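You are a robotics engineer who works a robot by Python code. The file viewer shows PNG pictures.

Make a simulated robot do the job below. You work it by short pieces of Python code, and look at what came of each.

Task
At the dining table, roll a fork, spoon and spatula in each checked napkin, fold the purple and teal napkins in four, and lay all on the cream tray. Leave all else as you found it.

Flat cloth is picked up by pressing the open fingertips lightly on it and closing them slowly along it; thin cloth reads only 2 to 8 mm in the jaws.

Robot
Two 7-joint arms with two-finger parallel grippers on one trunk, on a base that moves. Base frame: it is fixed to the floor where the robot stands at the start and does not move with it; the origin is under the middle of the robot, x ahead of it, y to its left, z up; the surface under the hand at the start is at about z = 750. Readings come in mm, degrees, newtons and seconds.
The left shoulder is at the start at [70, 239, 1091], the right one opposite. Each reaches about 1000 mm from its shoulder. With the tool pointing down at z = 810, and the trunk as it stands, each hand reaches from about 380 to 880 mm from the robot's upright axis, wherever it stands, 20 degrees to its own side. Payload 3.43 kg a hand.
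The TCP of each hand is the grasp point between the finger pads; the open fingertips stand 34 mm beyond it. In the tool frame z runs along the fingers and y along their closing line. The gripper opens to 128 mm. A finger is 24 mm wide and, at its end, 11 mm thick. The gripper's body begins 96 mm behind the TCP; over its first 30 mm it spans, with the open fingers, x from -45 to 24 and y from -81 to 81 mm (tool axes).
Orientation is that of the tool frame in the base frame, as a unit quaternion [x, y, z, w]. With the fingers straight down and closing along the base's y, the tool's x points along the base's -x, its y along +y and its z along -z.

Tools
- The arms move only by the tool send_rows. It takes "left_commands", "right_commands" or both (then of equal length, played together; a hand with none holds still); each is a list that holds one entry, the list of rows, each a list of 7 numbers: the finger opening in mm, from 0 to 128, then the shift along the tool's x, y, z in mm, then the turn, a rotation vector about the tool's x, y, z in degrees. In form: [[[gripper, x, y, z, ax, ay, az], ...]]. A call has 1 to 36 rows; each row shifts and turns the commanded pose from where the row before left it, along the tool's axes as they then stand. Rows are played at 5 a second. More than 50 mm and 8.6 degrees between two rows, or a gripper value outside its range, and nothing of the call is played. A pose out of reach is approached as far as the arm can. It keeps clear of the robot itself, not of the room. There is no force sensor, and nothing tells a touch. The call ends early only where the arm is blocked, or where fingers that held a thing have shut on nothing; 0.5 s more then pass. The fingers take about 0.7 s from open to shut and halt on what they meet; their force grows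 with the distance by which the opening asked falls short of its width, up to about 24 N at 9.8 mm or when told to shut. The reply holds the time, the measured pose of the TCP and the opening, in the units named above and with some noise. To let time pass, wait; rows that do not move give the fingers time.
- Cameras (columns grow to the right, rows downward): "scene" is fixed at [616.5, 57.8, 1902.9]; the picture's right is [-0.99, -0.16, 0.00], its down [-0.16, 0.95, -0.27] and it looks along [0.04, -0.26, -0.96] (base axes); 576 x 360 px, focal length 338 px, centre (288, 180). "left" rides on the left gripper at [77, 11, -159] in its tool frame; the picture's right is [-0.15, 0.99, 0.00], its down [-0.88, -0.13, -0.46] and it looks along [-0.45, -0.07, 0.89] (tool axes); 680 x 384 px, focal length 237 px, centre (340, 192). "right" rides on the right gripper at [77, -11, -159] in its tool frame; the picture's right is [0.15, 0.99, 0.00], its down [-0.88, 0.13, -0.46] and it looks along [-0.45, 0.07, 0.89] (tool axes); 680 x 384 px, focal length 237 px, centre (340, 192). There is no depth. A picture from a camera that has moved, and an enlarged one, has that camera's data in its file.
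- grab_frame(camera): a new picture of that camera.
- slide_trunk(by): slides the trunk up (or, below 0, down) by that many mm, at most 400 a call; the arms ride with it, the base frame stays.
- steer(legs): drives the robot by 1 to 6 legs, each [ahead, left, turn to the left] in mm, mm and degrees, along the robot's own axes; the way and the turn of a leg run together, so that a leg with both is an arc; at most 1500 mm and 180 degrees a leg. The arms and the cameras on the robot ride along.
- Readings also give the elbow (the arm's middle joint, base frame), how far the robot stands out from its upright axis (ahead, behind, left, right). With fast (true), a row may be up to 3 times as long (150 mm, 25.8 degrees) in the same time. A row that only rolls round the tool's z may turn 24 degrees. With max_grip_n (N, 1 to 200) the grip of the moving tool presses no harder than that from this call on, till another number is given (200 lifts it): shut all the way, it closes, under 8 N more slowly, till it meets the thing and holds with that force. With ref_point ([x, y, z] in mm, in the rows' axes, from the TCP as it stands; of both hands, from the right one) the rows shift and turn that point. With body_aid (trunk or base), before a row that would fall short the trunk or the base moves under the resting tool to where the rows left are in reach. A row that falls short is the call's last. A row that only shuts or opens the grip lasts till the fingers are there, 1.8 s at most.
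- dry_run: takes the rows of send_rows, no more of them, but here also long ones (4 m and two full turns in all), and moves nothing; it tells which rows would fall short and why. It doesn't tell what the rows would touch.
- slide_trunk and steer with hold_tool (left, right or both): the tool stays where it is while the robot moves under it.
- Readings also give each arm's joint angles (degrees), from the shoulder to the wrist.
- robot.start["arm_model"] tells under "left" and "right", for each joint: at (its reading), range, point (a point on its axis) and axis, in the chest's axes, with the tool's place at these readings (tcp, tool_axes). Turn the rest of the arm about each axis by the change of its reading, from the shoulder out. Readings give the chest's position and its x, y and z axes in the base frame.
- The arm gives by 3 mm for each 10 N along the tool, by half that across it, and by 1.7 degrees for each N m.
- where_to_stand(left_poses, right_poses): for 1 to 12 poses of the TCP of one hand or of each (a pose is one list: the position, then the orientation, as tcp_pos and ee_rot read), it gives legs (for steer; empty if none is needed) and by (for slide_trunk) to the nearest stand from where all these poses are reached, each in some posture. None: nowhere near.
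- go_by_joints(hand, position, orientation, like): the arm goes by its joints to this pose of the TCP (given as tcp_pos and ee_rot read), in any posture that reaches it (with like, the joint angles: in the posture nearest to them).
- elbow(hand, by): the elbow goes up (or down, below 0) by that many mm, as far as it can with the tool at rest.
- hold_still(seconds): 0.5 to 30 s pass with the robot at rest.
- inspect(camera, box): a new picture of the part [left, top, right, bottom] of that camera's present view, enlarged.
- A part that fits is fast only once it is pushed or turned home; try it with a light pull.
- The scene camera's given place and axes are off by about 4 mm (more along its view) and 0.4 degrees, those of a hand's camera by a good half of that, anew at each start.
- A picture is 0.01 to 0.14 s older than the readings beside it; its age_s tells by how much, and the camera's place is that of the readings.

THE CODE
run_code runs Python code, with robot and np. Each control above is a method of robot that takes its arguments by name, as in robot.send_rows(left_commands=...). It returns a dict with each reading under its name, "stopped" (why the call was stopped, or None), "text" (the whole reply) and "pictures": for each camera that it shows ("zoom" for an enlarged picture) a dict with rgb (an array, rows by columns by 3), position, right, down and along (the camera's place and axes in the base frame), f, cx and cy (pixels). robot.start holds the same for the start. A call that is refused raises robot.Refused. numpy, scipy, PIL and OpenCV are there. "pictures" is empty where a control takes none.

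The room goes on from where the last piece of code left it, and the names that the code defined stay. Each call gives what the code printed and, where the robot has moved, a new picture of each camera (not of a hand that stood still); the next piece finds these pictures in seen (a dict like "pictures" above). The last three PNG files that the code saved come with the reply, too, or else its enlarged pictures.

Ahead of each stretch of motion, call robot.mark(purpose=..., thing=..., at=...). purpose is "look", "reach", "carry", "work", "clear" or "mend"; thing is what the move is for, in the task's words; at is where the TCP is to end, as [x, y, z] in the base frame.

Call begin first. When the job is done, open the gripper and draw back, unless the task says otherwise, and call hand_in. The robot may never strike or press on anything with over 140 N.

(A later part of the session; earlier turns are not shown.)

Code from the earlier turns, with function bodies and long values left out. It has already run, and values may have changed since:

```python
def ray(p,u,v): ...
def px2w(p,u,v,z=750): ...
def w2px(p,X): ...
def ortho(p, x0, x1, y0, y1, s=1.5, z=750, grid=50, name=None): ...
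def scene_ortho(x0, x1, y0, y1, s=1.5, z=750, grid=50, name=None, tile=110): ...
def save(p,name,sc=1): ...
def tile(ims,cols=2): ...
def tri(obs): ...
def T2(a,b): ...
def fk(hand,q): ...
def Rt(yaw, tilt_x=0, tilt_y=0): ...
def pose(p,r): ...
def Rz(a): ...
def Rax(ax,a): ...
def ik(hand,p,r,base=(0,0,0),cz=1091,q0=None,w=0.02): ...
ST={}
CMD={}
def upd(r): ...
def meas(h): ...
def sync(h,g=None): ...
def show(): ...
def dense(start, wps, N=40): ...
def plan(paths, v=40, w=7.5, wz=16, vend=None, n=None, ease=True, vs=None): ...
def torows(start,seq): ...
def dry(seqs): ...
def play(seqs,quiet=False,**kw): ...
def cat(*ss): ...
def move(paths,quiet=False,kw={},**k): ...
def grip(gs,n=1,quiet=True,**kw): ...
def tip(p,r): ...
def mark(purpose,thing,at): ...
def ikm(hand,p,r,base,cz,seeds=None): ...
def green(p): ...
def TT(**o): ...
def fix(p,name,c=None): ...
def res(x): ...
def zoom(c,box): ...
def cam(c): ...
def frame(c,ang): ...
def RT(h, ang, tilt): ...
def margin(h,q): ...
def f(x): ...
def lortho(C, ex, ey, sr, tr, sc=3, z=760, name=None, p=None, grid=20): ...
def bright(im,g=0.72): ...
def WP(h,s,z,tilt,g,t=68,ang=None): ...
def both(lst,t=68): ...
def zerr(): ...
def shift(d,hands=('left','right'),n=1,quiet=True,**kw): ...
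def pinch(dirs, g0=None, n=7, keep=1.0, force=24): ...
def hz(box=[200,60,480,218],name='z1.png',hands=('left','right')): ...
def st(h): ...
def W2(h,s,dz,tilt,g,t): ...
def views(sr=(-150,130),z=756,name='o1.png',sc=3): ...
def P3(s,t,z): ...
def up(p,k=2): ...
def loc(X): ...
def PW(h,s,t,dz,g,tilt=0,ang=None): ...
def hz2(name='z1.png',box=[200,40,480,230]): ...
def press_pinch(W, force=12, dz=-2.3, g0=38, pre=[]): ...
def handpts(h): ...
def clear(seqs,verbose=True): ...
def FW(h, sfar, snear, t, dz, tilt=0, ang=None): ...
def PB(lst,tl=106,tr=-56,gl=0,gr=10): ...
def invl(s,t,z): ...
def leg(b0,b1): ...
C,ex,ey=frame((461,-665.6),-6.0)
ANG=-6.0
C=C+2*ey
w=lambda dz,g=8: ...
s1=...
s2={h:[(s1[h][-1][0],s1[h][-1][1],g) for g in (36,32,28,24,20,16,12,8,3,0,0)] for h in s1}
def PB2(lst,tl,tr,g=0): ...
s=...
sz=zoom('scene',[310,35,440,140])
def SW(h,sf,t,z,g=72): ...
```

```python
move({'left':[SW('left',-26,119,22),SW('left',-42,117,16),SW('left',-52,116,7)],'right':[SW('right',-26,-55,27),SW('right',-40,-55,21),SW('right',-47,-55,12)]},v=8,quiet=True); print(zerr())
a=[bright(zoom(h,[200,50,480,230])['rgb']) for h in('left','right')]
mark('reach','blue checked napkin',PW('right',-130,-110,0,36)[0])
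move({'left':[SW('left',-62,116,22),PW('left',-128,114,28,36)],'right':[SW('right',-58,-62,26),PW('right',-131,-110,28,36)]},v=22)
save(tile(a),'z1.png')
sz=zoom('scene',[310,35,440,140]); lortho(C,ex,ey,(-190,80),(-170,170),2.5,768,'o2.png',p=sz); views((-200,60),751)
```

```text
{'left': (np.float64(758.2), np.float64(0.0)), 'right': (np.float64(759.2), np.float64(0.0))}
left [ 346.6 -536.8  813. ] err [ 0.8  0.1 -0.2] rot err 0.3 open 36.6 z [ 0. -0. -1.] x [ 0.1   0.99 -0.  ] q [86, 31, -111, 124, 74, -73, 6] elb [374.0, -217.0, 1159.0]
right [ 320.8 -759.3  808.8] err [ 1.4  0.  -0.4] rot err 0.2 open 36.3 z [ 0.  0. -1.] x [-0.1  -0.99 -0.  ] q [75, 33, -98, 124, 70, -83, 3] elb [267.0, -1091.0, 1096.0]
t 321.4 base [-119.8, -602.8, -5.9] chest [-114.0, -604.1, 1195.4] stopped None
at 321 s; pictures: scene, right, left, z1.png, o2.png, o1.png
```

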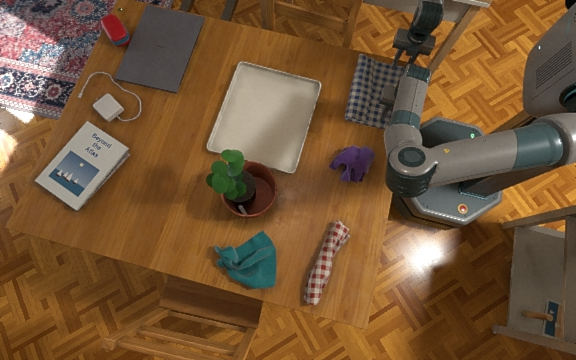

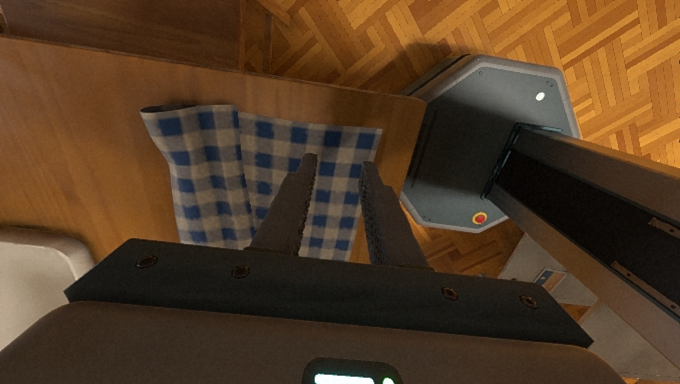

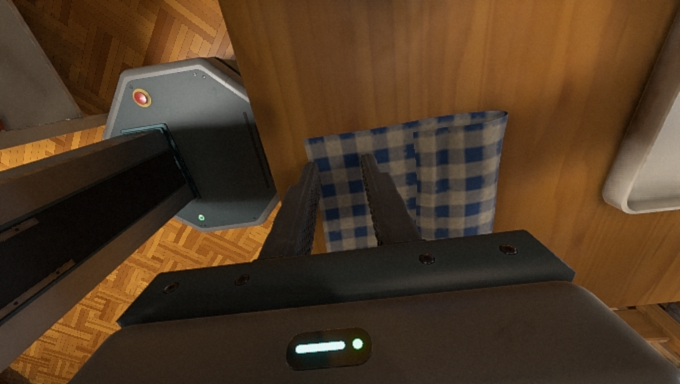

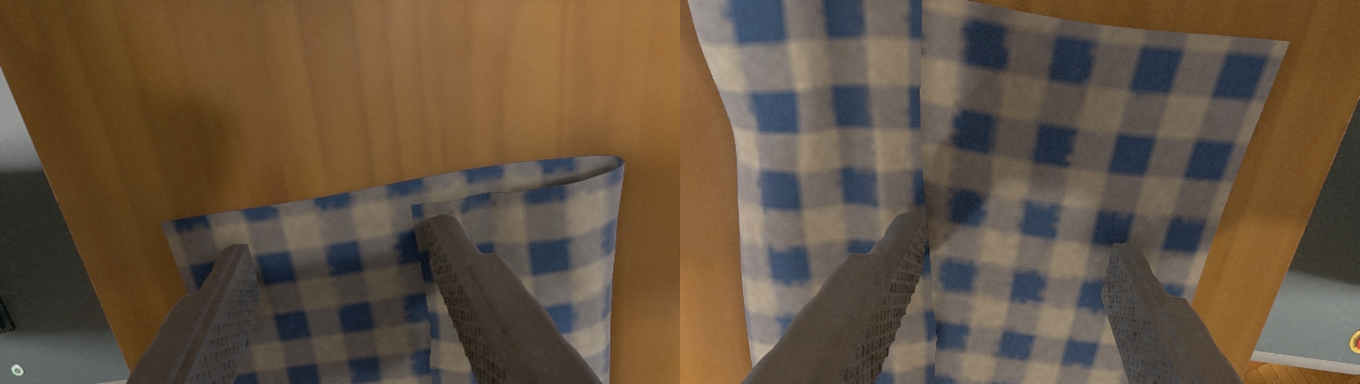

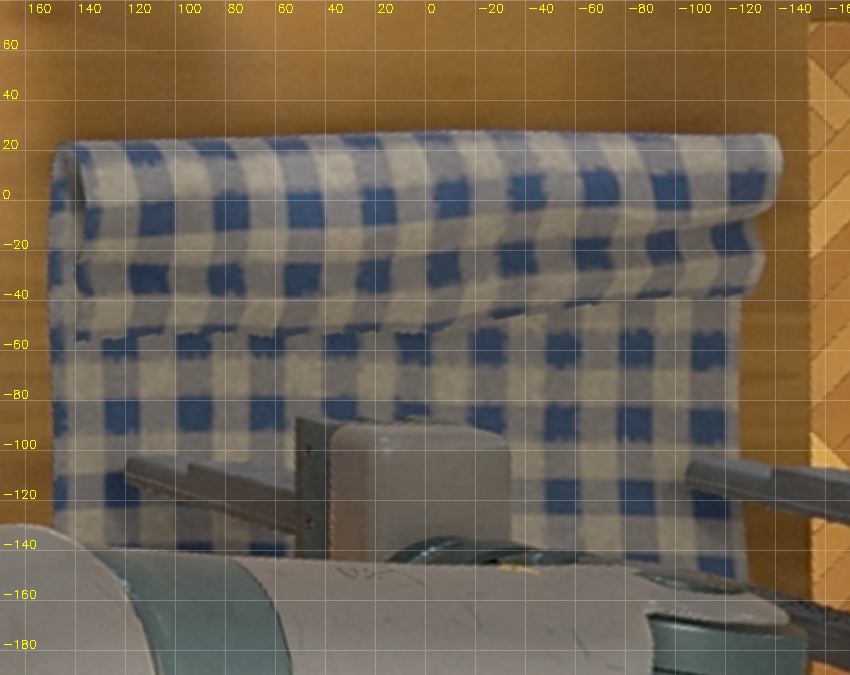

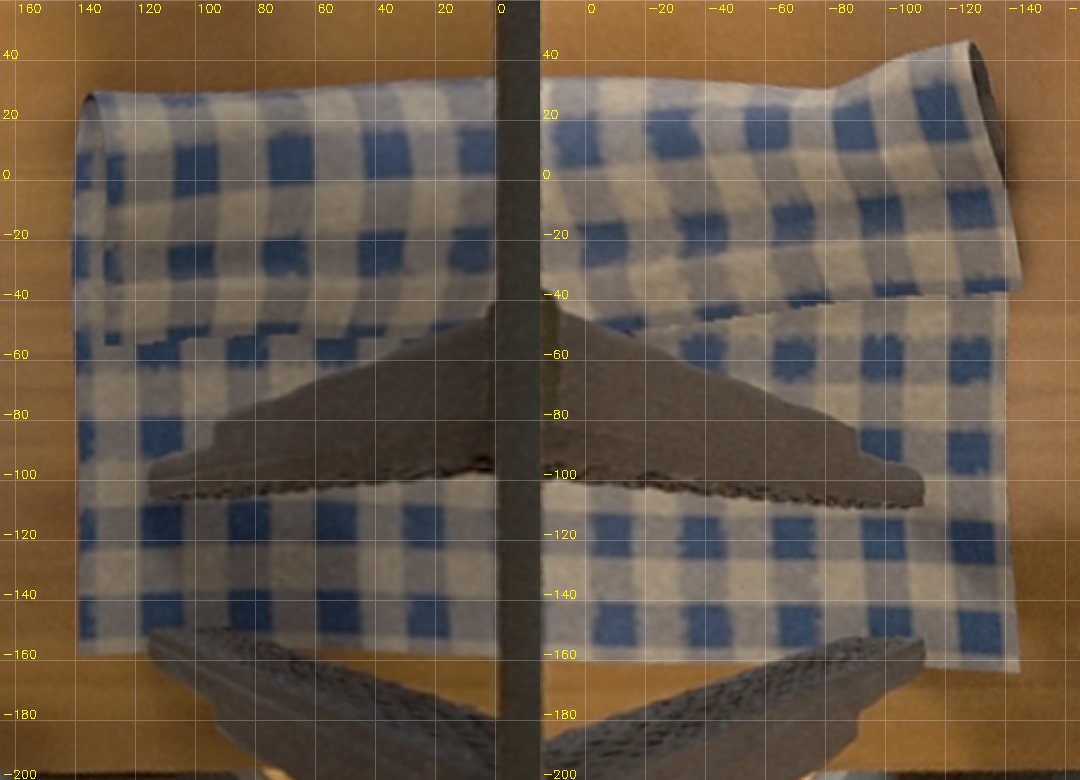

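```python
ZE={'left':0.0,'right':0.0}
mark('work','blue checked napkin',PW('right',47,-110,20,0,-34)[0])
press_pinch({'left':(-132,112,None),'right':(-137,-112,None)},g0=34)
assert min(ST['left_opening'],ST['right_opening'])>0.8
La=[(-124,32,-3),(-95,66,-8),(-48,85,-16),(-1,72,-24),(28,43,-30),(38,22,-34)]
Ra=[(-35+(a+38)*1.08,z*1.08 if z>30 else 20,t) for a,z,t in La]
s=plan({'left':[PW('left',a,112,z,0,t) for a,z,t in La],'right':[PW('right',a,-112,z,0,t) for a,z,t in Ra]},v=16)
d=dry(s); assert 'every row' in d['text']; play(s)
sz=zoom('scene',[310,35,440,140]); lortho(C,ex,ey,(-120,110),(-170,170),2.5,768,'o2.png',p=sz); hz2(box=[200,60,520,250])
```

```text
{'left': (np.float64(751.3), np.float64(2.1)), 'right': (np.float64(748.8), np.float64(2.9))} 2.0 2.0
DRY: every row is in reach
left [ 530.5 -558.1  801.5] err [ 0.9  0.1 -0.2] rot err 0.3 open 2.0 z [-0.55  0.05 -0.83] x [ 0.1   0.99 -0.  ] q [79, 9, -104, 44, 113, -99, -56] elb [395.0, -382.0, 1106.0]
right [ 516.7 -781.5  796.5] err [1.5 0.4 0.1] rot err 0.2 open 2.0 z [-0.55  0.06 -0.83] x [-0.1  -0.99  0.  ] q [75, 7, -93, 38, 103, -104, -58] elb [337.0, -911.0, 1085.0]
t 332.0 base [-119.8, -602.8, -5.9] chest [-112.6, -604.3, 1194.9] stopped None
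at 332 s; pictures: scene, right, left, o2.png, z1.png
```

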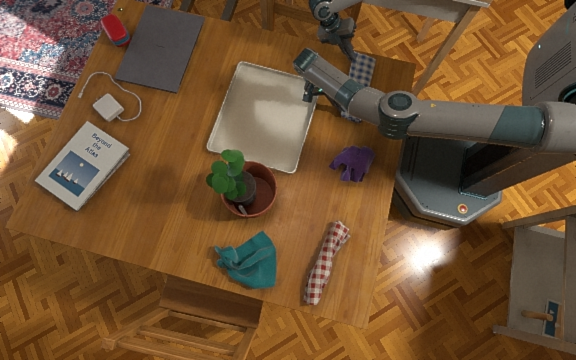

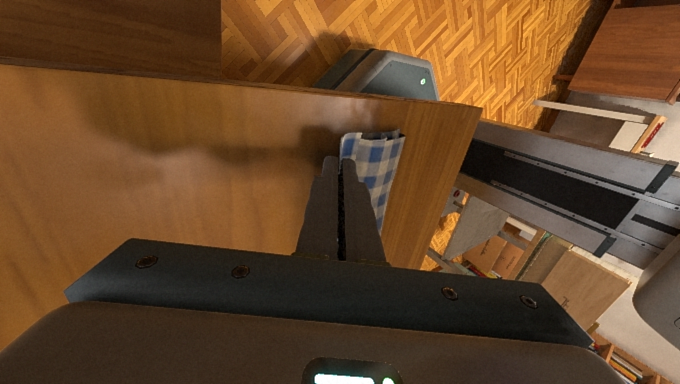

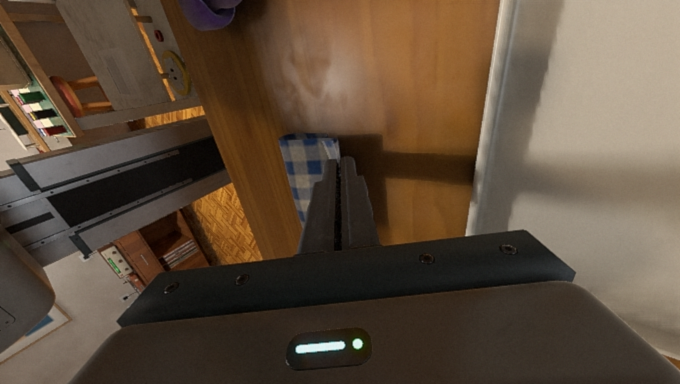

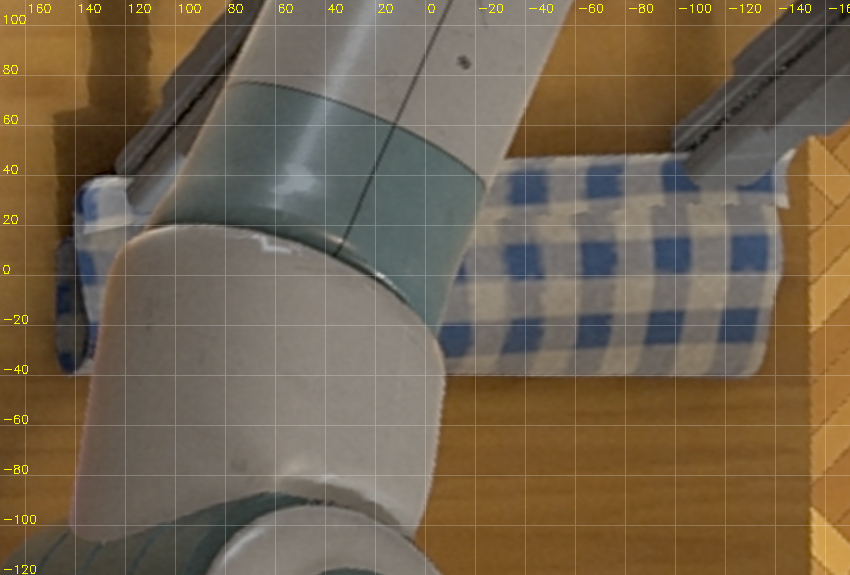

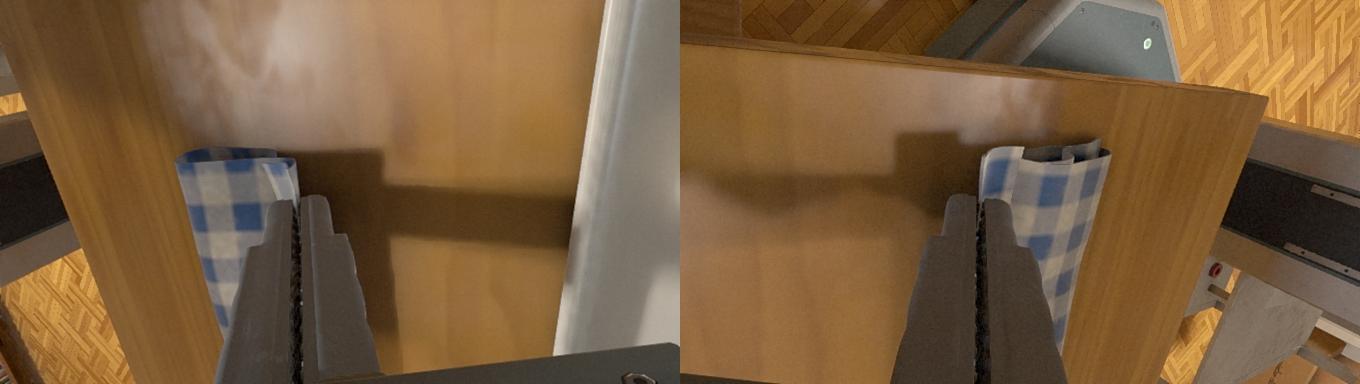

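```python
move({'left':[PW('left',47,112,17,0,-34)],'right':[PW('right',55,-112,15,0,-34)]},v=6,quiet=True)
play(plan({'left':[PW('left',48,112,20,26,-32)],'right':[PW('right',56,-112,18,26,-31)]},n=2),quiet=True)
mark('reach','blue checked napkin',FW('right',25,-46,-55,5)[0])
move({'left':[PW('left',60,112,46,34,-22),PW('left',10,90,62,66,-3),FW('left',25,-46,74,42)],'right':[PW('right',68,-112,46,34,-22),PW('right',10,-75,62,66,-3),FW('right',27,-46,-55,42)]},v=26)
views((-90,100),762); hz2(box=[200,30,500,230])
```

```text
left [ 458.7 -588.8  827. ] err [ 0.2  0.1 -0.5] rot err 0.2 open 69.6 z [-0.  0. -1.] x [ 0.1   0.99 -0.  ] q [90, 23, -110, 101, 86, -70, -11] elb [394.0, -277.0, 1184.0]
right [ 447.3 -717.2  823.9] err [ 1.3  0.1 -0.3] rot err 0.2 open 71.6 z [ 0.  0. -1.] x [-0.1  -0.99 -0.  ] q [81, 22, -98, 100, 79, -80, -11] elb [312.9, -1023.0, 1126.0]
t 337.1 base [-119.8, -602.8, -5.9] chest [-113.4, -604.2, 1195.6] stopped None
at 337 s; pictures: scene, right, left, o1.png, z1.png
```

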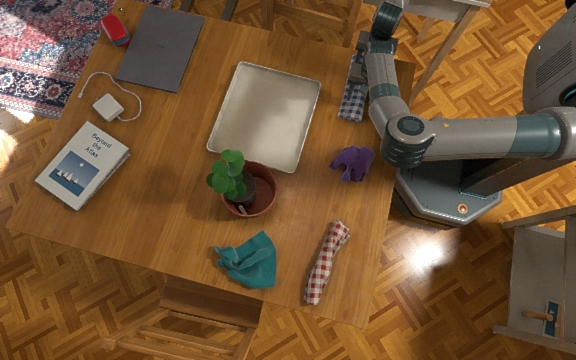

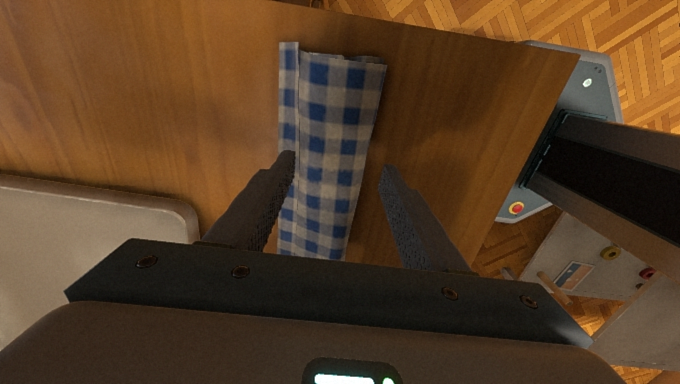

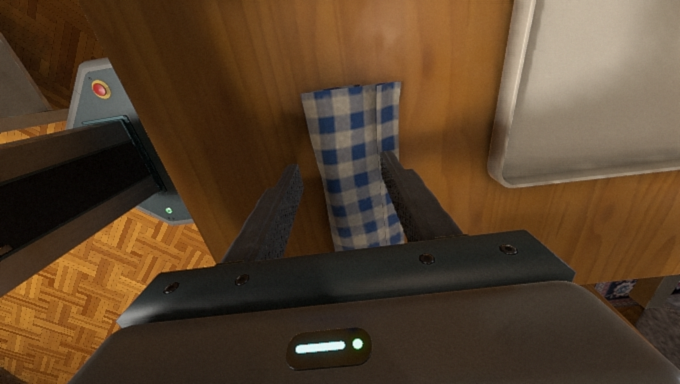

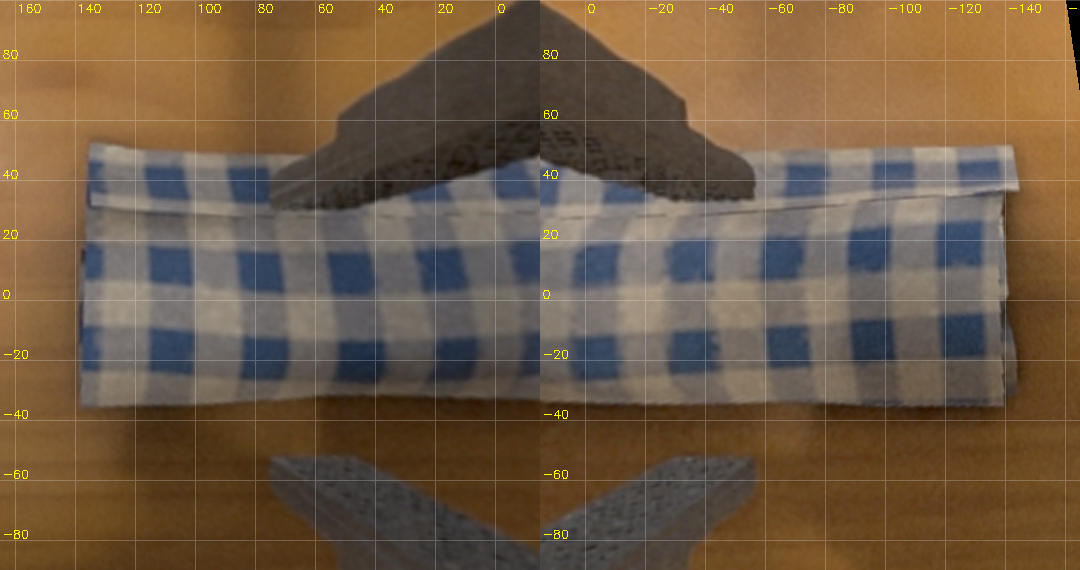

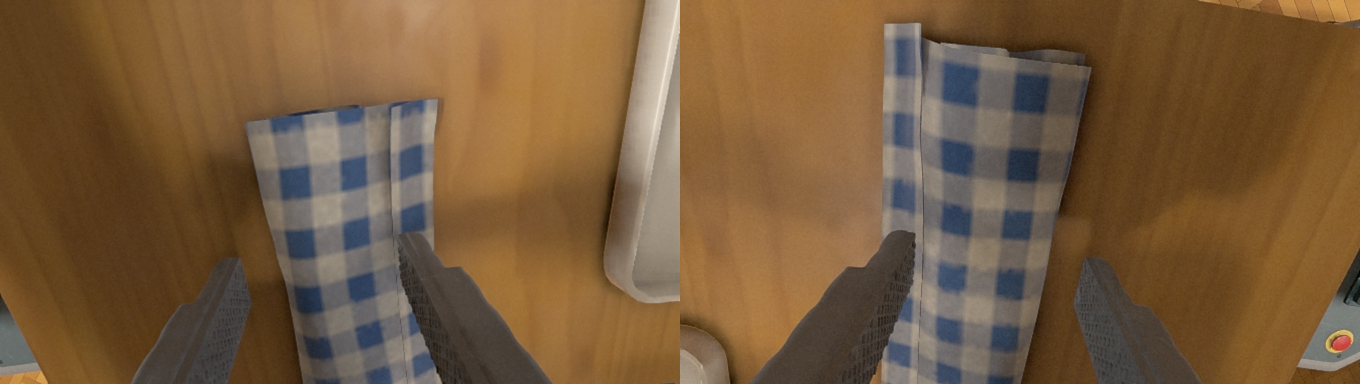

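```python
move({'left':[FW('left',19,-44,74,28),FW('left',19,-42,74,7)],'right':[FW('right',20,-44,-55,28),FW('right',20,-42,-55,7)]},vs=[15,7],quiet=True); print(zerr())
seq={'left':[PW('left',-10,74,7,g) for g in (56,51,46,41,36,30,24,20,20)],'right':[PW('right',-9,-55,7,g) for g in (56,51,46,41,36,30,24,20,20)]}
play(seq,max_grip_n=4); print(zerr())
hz2(box=[200,20,500,230])
```

```text
{'left': (np.float64(758.2), np.float64(-0.3)), 'right': (np.float64(755.8), np.float64(0.6))}
left [ 458.7 -589.4  792.9] err [-0.3 -0.4  0.4] rot err 0.2 open 32.3 z [-0.  0. -1.] x [0.11 0.99 0.  ] q [87, 22, -111, 99, 83, -68, -11] elb [393.0, -283.0, 1160.0]
right [ 447.8 -717.1  790.1] err [1.3 0.3 0.9] rot err 0.3 open 34.3 z [-0.  0. -1.] x [-0.11 -0.99 -0.  ] q [78, 22, -99, 97, 77, -78, -12] elb [310.0, -1019.0, 1105.0]
t 342.8 base [-119.8, -602.8, -5.9] chest [-113.9, -604.2, 1195.6] stopped None
{'left': (np.float64(758.9), np.float64(0.4)), 'right': (np.float64(756.1), np.float64(0.9))}
at 343 s; pictures: scene, right, left, z1.png
```

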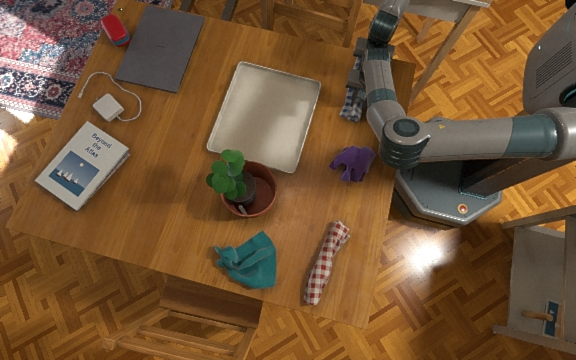

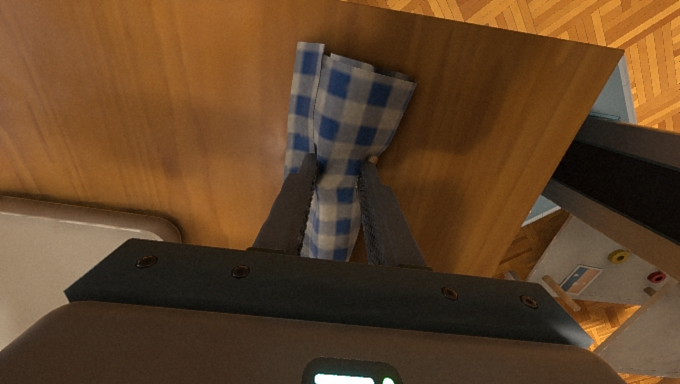

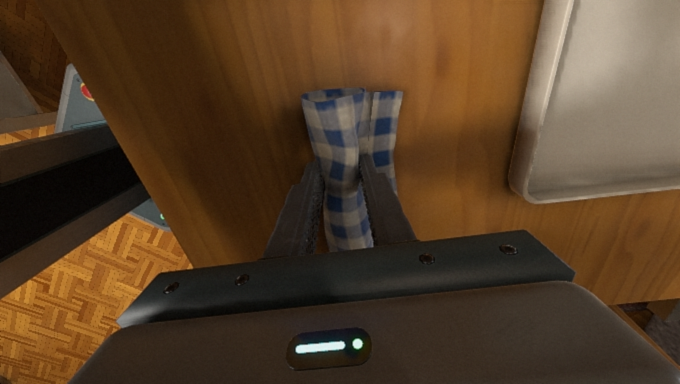

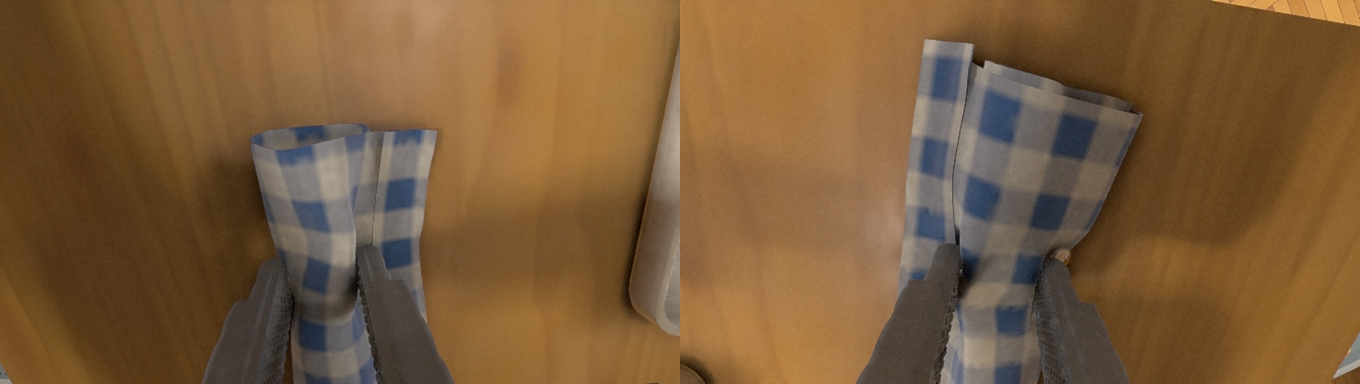

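```python
pl=cam('left'); pr=cam('right')
save(tile([bright(pl['rgb']),bright(pr['rgb'])]),'a.png')
hz2('z1.png',[220,60,460,200])
lortho(C,ex,ey,(-120,120),(-190,190),3,760,'o1.png')
```

```text
at 348 s; pictures: a.png, z1.png, o1.png
```

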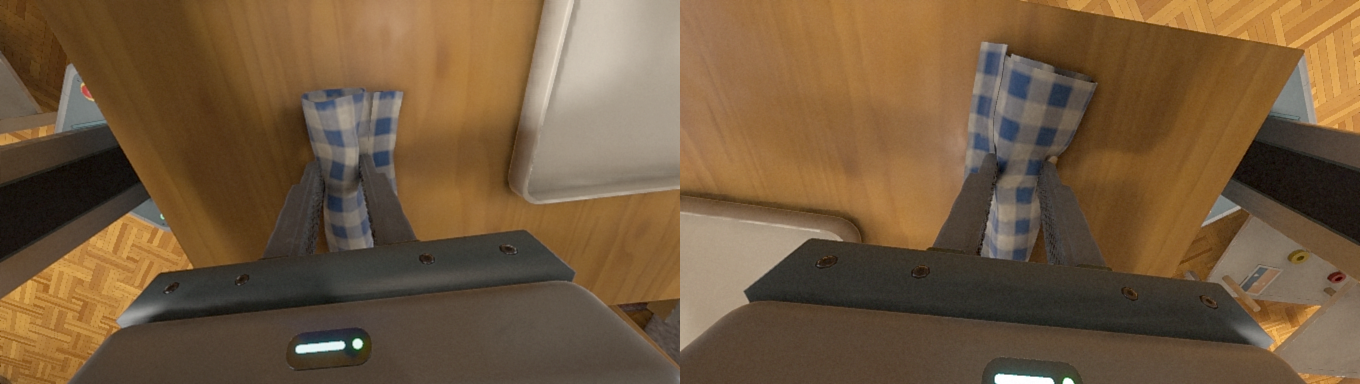

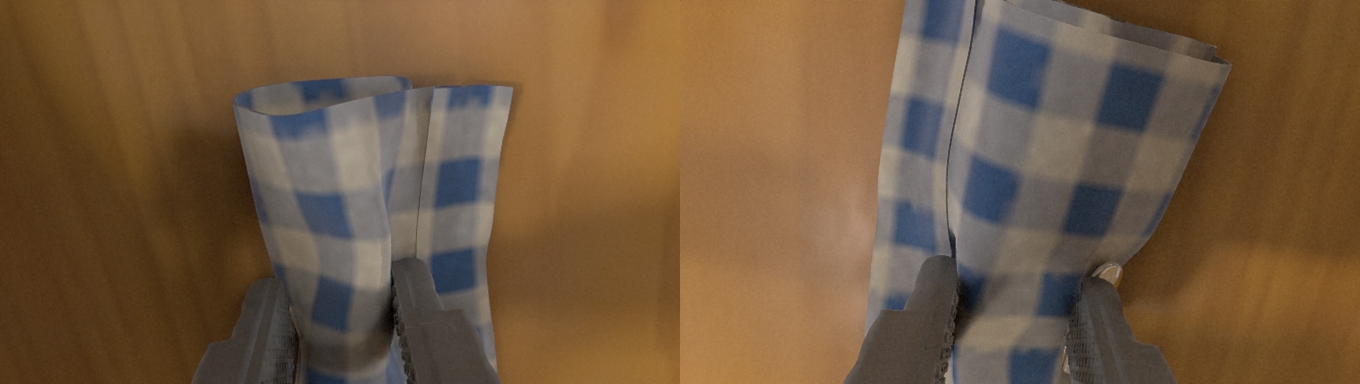

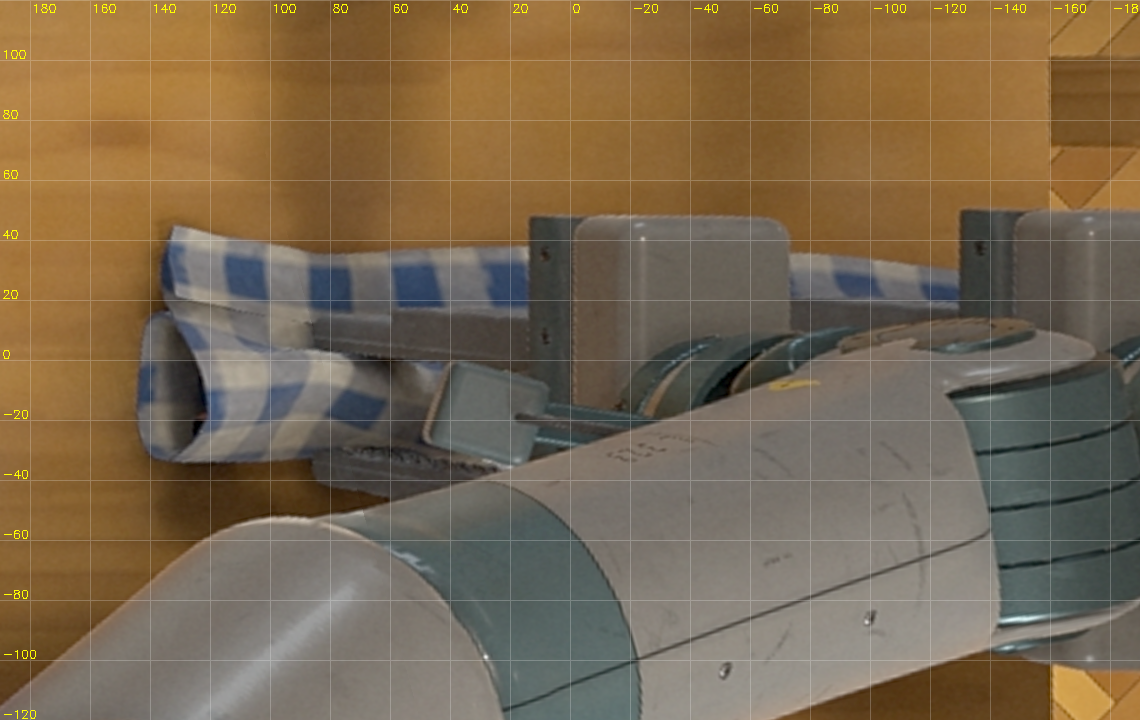

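```python
q=zoom('right',[330,135,410,215]); print(q['rgb'].shape)
save(bright(q['rgb']),'a.png')
q2=zoom('right',[320,170,400,260])
save(bright(q2['rgb']),'b.png')
lortho(C,ex,ey,(-70,50),(-160,0),6,753,'o1.png',p=zoom('right',[260,30,440,270]),grid=10)
```

```text
(384, 680, 3)
at 352 s; pictures: a.png, b.png, o1.png
```

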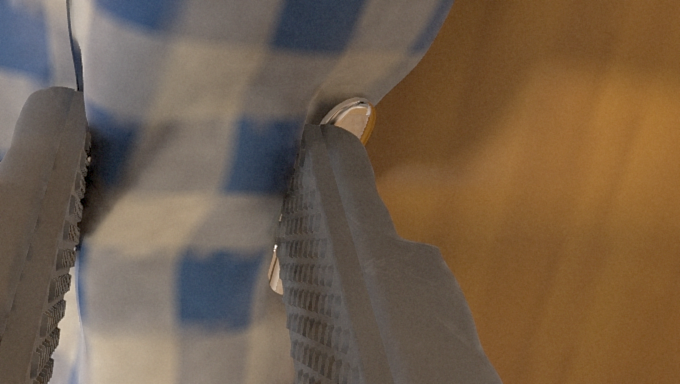

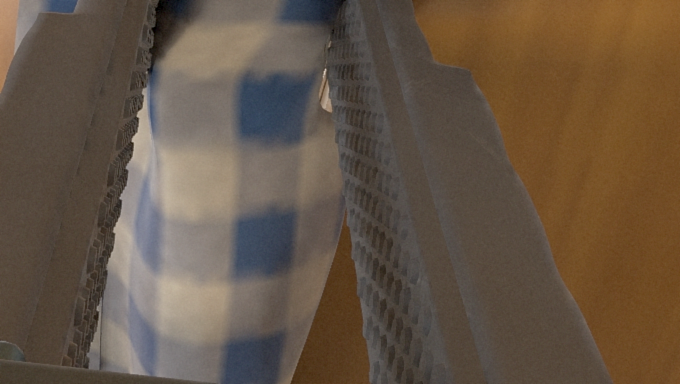

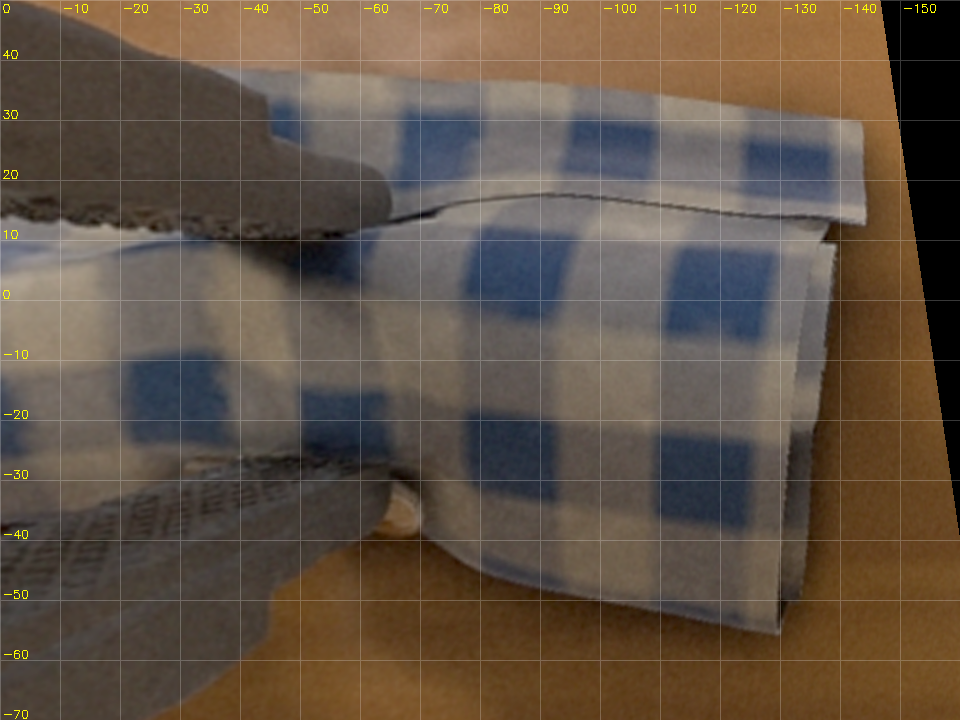

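```python
mark('mend','blue checked napkin roll',CMD['right'][0])
grip({'right':60},n=6)
q=zoom('right',[300,110,440,230]); save(bright(q['rgb']),'a.png')
lortho(C,ex,ey,(-70,50),(-160,0),6,753,'o1.png',p=zoom('right',[260,30,440,270]),grid=10)
print(ST['left_opening'],ST['right_opening'])
```

```text
22.1 60.4
at 354 s; pictures: scene, right, left, a.png, o1.png
```

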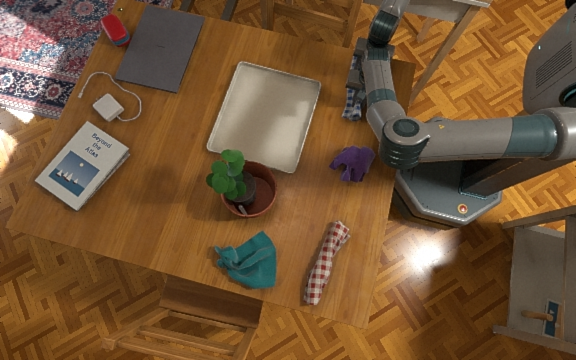

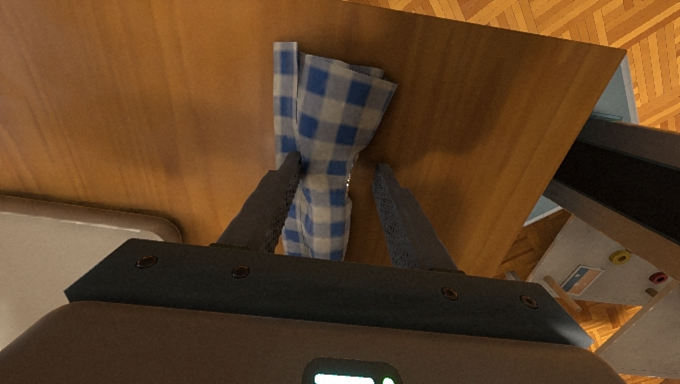

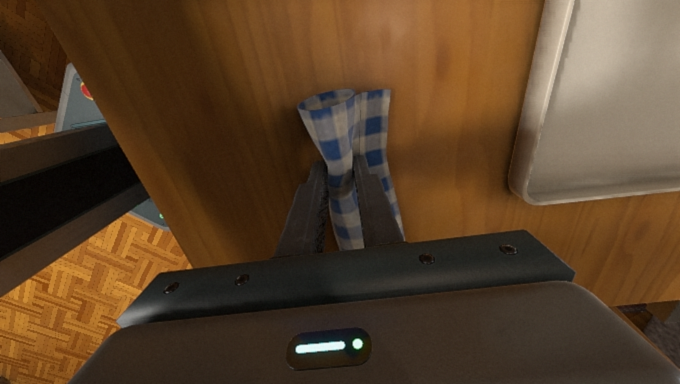

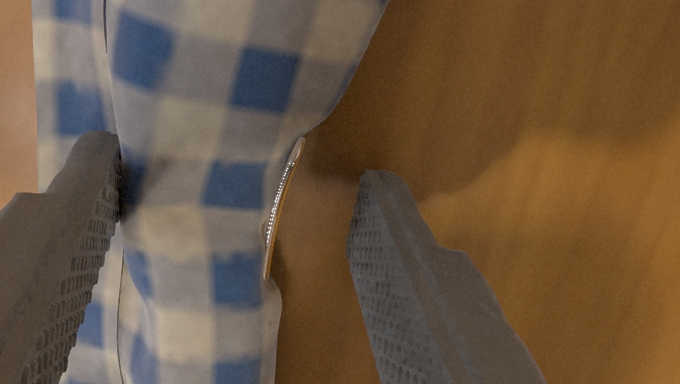

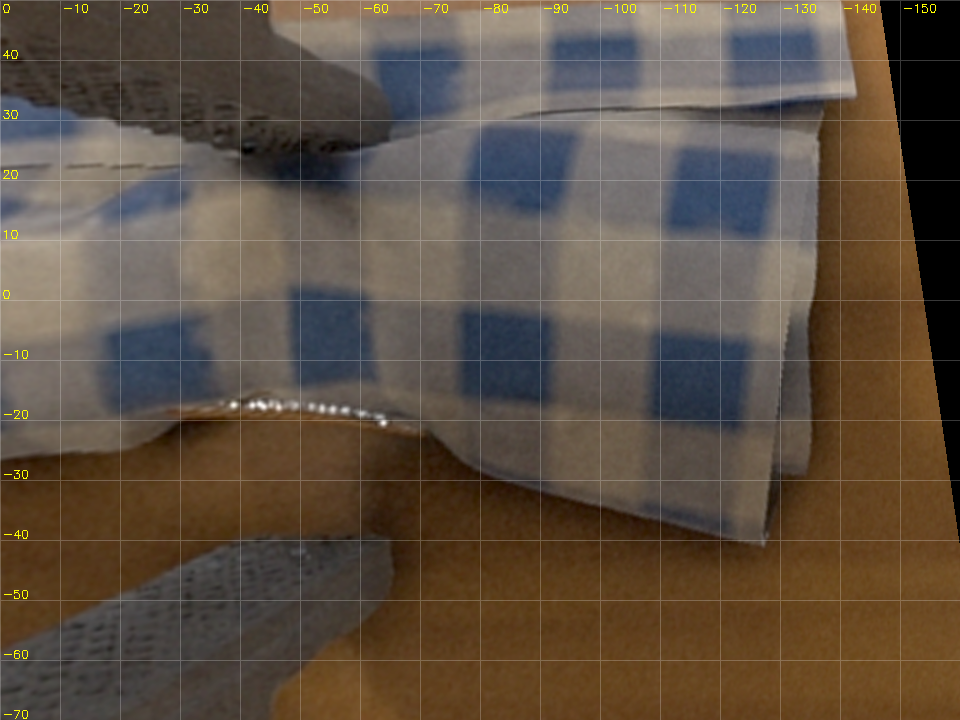

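```python
q=zoom('right',[325,140,385,205]); save(bright(q['rgb']),'a.png')
q=zoom('left',[280,70,400,170]); save(bright(q['rgb']),'b.png')
q=zoom('scene',[325,80,385,130]); save(bright(q['rgb']),'c.png')
```

```text
at 354 s; pictures: a.png, b.png, c.png
```

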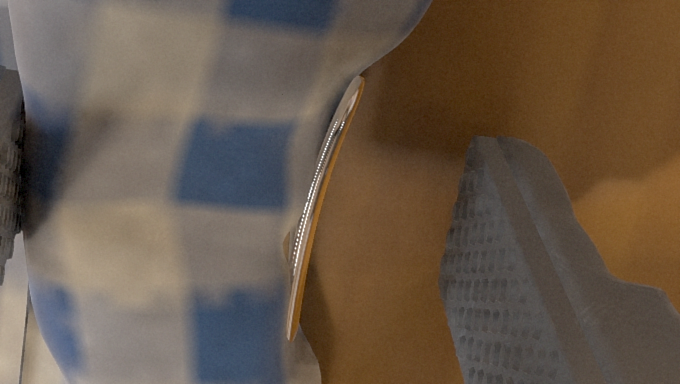

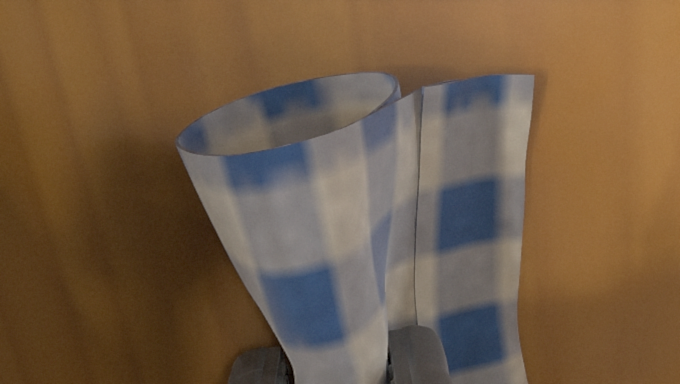

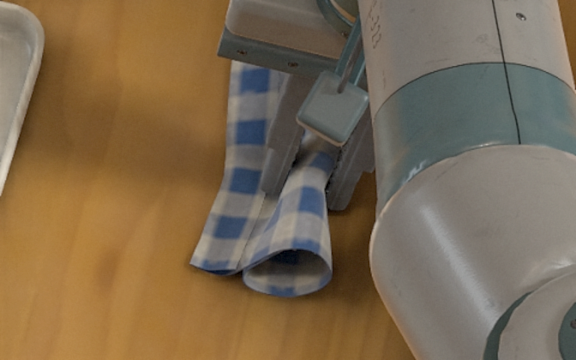

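```python
mark('reach','blue checked napkin roll',PW('right',-3,-55,4,30)[0])
s=plan({'right':[PW('right',-5,-55,4.5,46),PW('right',-4,-55,4,28)]},vs=[3,2],n=8)
print(len(s['right']))
play(s,quiet=True,max_grip_n=4); print(ST['left_opening'],ST['right_opening'])
hz2('z1.png',[220,60,460,230])
```

```text
8
22.1 42.9
at 366 s; pictures: scene, right, z1.png
```

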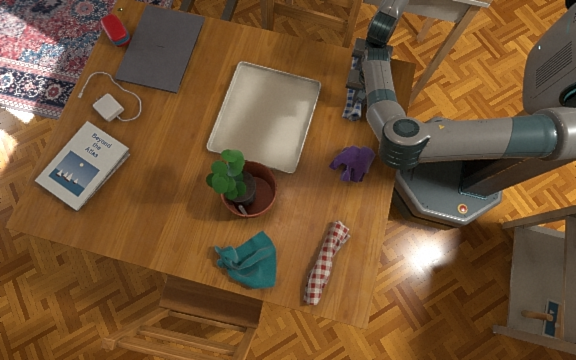

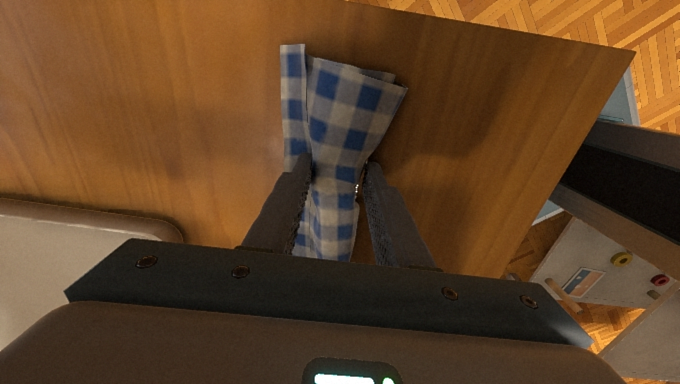

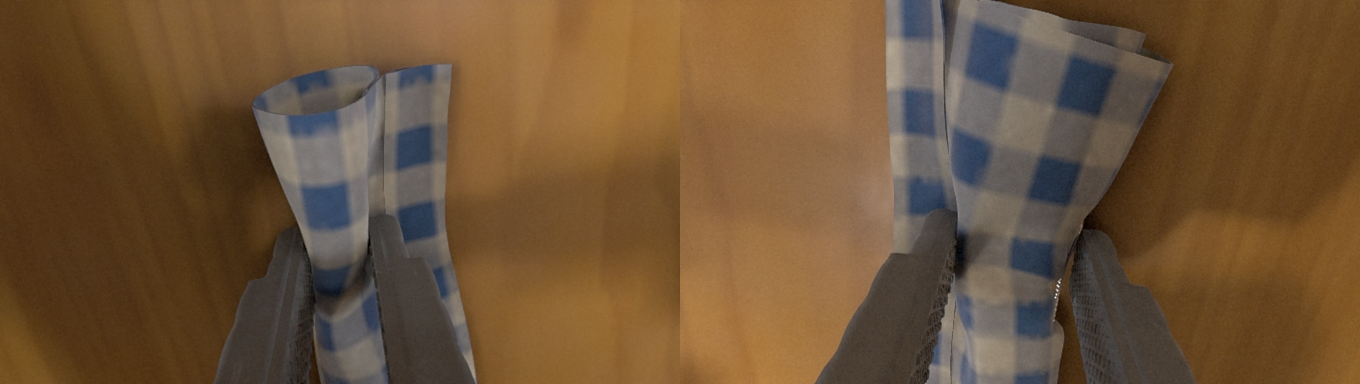

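```python
def PR(lst,tl=74,tr=-55,gl=14,gr=28,ds=6,dz=-3):
    out={'left':[],'right':[]}
    for s,z,t in lst:
        a=np.radians(t)  # tilt>0: top toward robot
        out['left'].append(PW('left',s,tl,z,gl,t))
        out['right'].append(PW('right',s+ds*np.cos(a)-dz*np.sin(a),tr,z+ds*np.sin(a)+dz*np.cos(a),gr,t))
    return out
s=plan(PR([(-10,16,0),(-22,45,-14),(-60,75,-36),(-120,92,-55)]),vs=[8,16,22,24])
print(len(s['left']),dry(s),clear(s))
```

```text
DRY: every row is in reach
{'left': {'pot': 300, 'leaves': 308, 'body_z': 99}, 'right': {'pot': 458, 'leaves': 455, 'body_z': 89}}
10 {'stopped': None, 'text': 'every row is in reach', 'every row is in reach': '', 'pictures': {}} {'left': {'pot': 300, 'leaves': 308, 'body_z': 99}, 'right': {'pot': 458, 'leaves': 455, 'body_z': 89}}
at 370 s; pictures: scene
```

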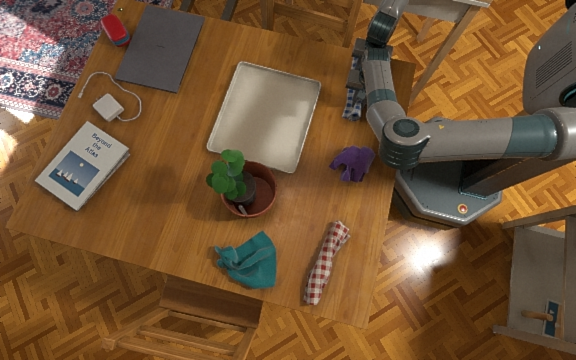

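```python
mark('work','blue checked napkin roll',s['left'][-1][0])
play(s,quiet=True,max_grip_n=5); print(ST['left_opening'],ST['right_opening'])
hz2('z1.png',[200,30,480,230])
```

```text
STOPPED stopped in row 7 (left hand): the held thing left the tool; the commanded pose is now the measured one
time: 371.5
left_tcp_pos: [433.5, -586.8, 851.6]
left_ee_rot: [0.713, 0.643, -0.186, -0.209]
left_opening: 13.5
left_joint angles: [85.0, 17.5, -104.7, 77.9, 116.4, -90.3, -33.0]
left_elbow: [399.0, -316.0, 1152.0]
right_tcp_pos: [424.4, -714.9, 843.0]
right_ee_rot: [-0.643, 0.713, 0.209, -0.187]
right_opening: 28.4
right_joint angles: [77.7, 16.1, -93.2, 75.0, 108.1, -97.1, -30.4]
right_elbow: [326.0, -978.0, 1106.0]
left joints allow a turn about the tool's z of: [140.0, -170.0]
right joints allow a turn about the tool's z of: [170.0, -140.0]
trunk travel left (down, up): [-677.0, 263.0]
rob
left [ 433.5 -586.8  851.6] err [0. 0. 0.] rot err 0.0 open 13.5 z [-0.53  0.06 -0.84] x [0.1  0.99 0.  ] q [85, 18, -105, 78, 116, -90, -33] elb [399.0, -316.0, 1152.0]
right [ 424.4 -714.9  843. ] err [0. 0. 0.] rot err 0.0 open 28.4 z [-0.54  0.06 -0.84] x [-0.1  -0.99 -0.  ] q [78, 16, -93, 75, 108, -97, -30] elb [326.0, -978.0, 1106.0]
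t 371.5 base [-119.8, -602.8, -5.9] chest [-113.2, -604.2, 1196.5] stopped stopped in row 7 (left hand): the held thing left the tool; the commanded pose is now the measured one
Traceback (most recent call last):
  File "code96", line 2, in <module>
    play(s,quiet=True,max_grip_n=5); print(ST['left_opening'],ST['right_opening'])
    ~~~~^^^^^^^^^^^^^^^^^^^^^^^^^^^
RuntimeError: stopped
at 371 s; pictures: scene, right, left
```

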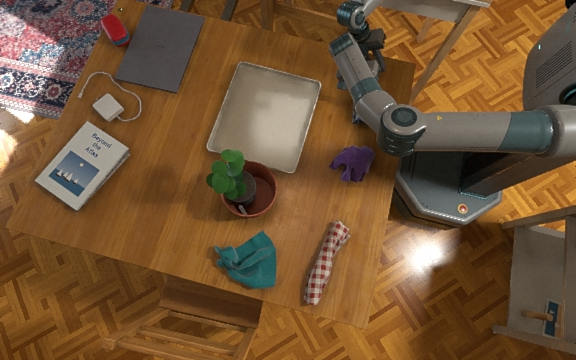

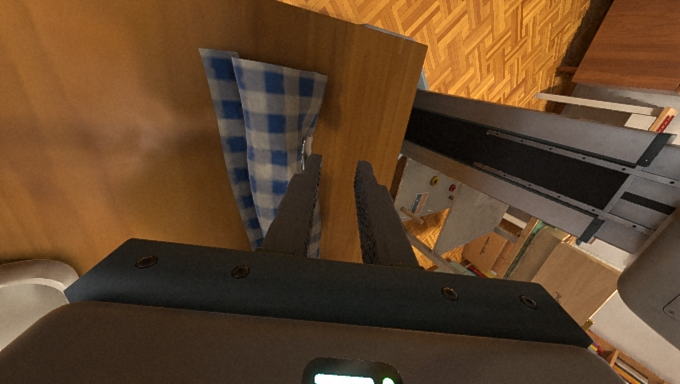

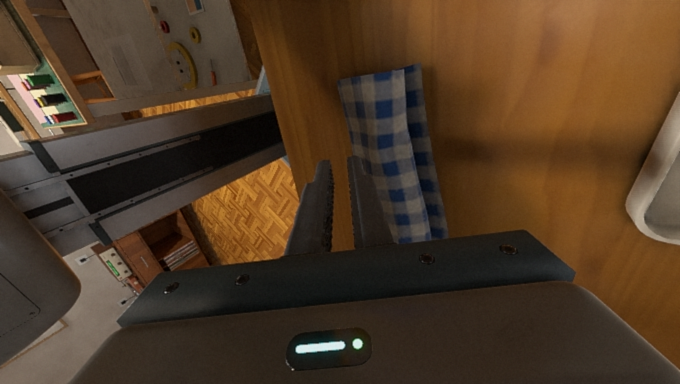

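```python
views((-130,90),756,'o1.png',4)
save(tile([bright(zoom('left',[290,40,490,250])['rgb']),bright(zoom('right',[170,30,370,250])['rgb'])]),'z1.png')
print(loc(CMD['left'][0]),loc(CMD['right'][0]))
```

```text
[-35.6  73.5 101.6] [-31.2 -54.9  93. ]
at 371 s; pictures: o1.png, z1.png
```

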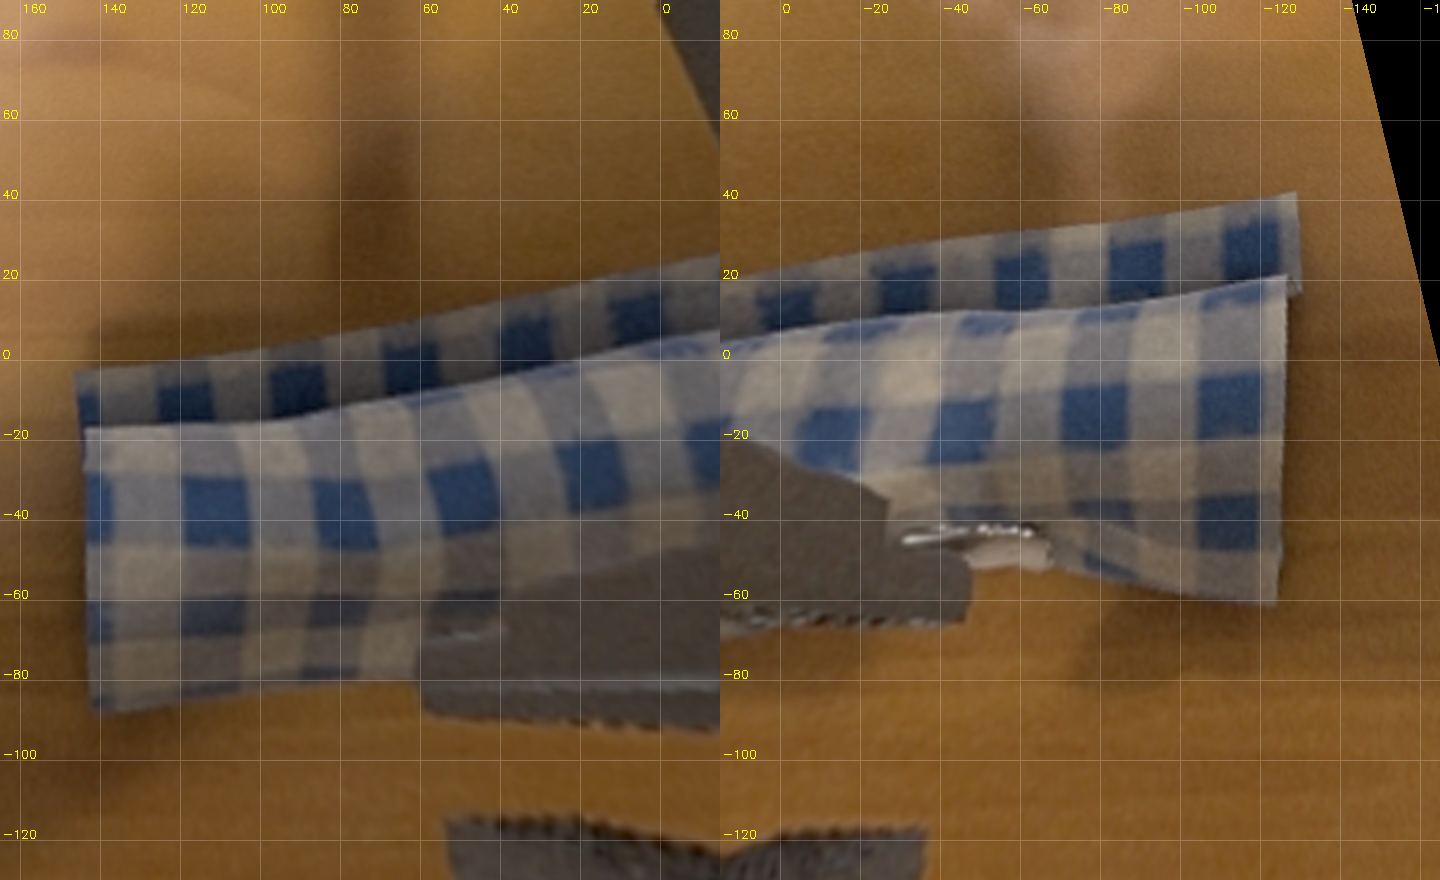

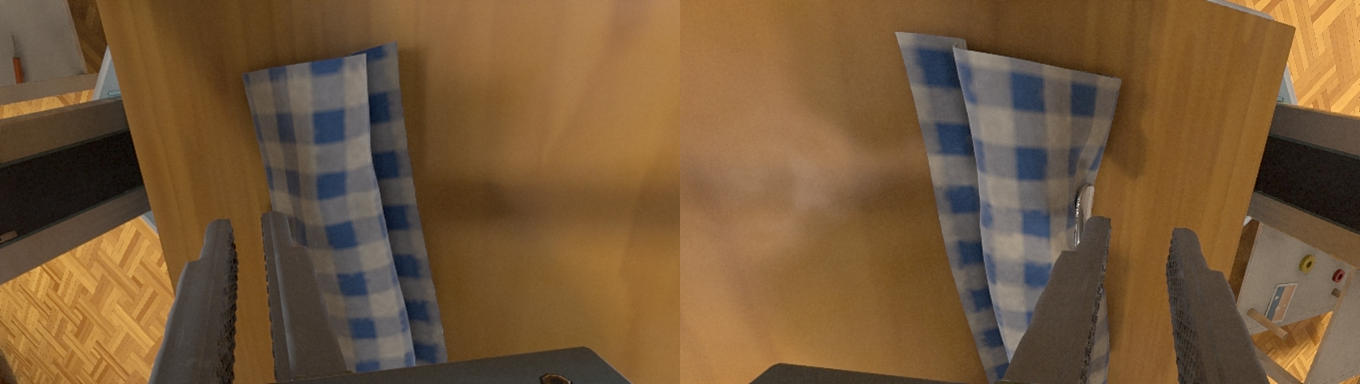

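```python
save(bright(zoom('right',[265,115,345,195])['rgb']),'a.png')
save(tile([bright(zoom('right',[180,35,340,110])['rgb']),bright(zoom('left',[320,50,440,120])['rgb'])]),'b.png')
```

```text
at 371 s; pictures: a.png, b.png
```

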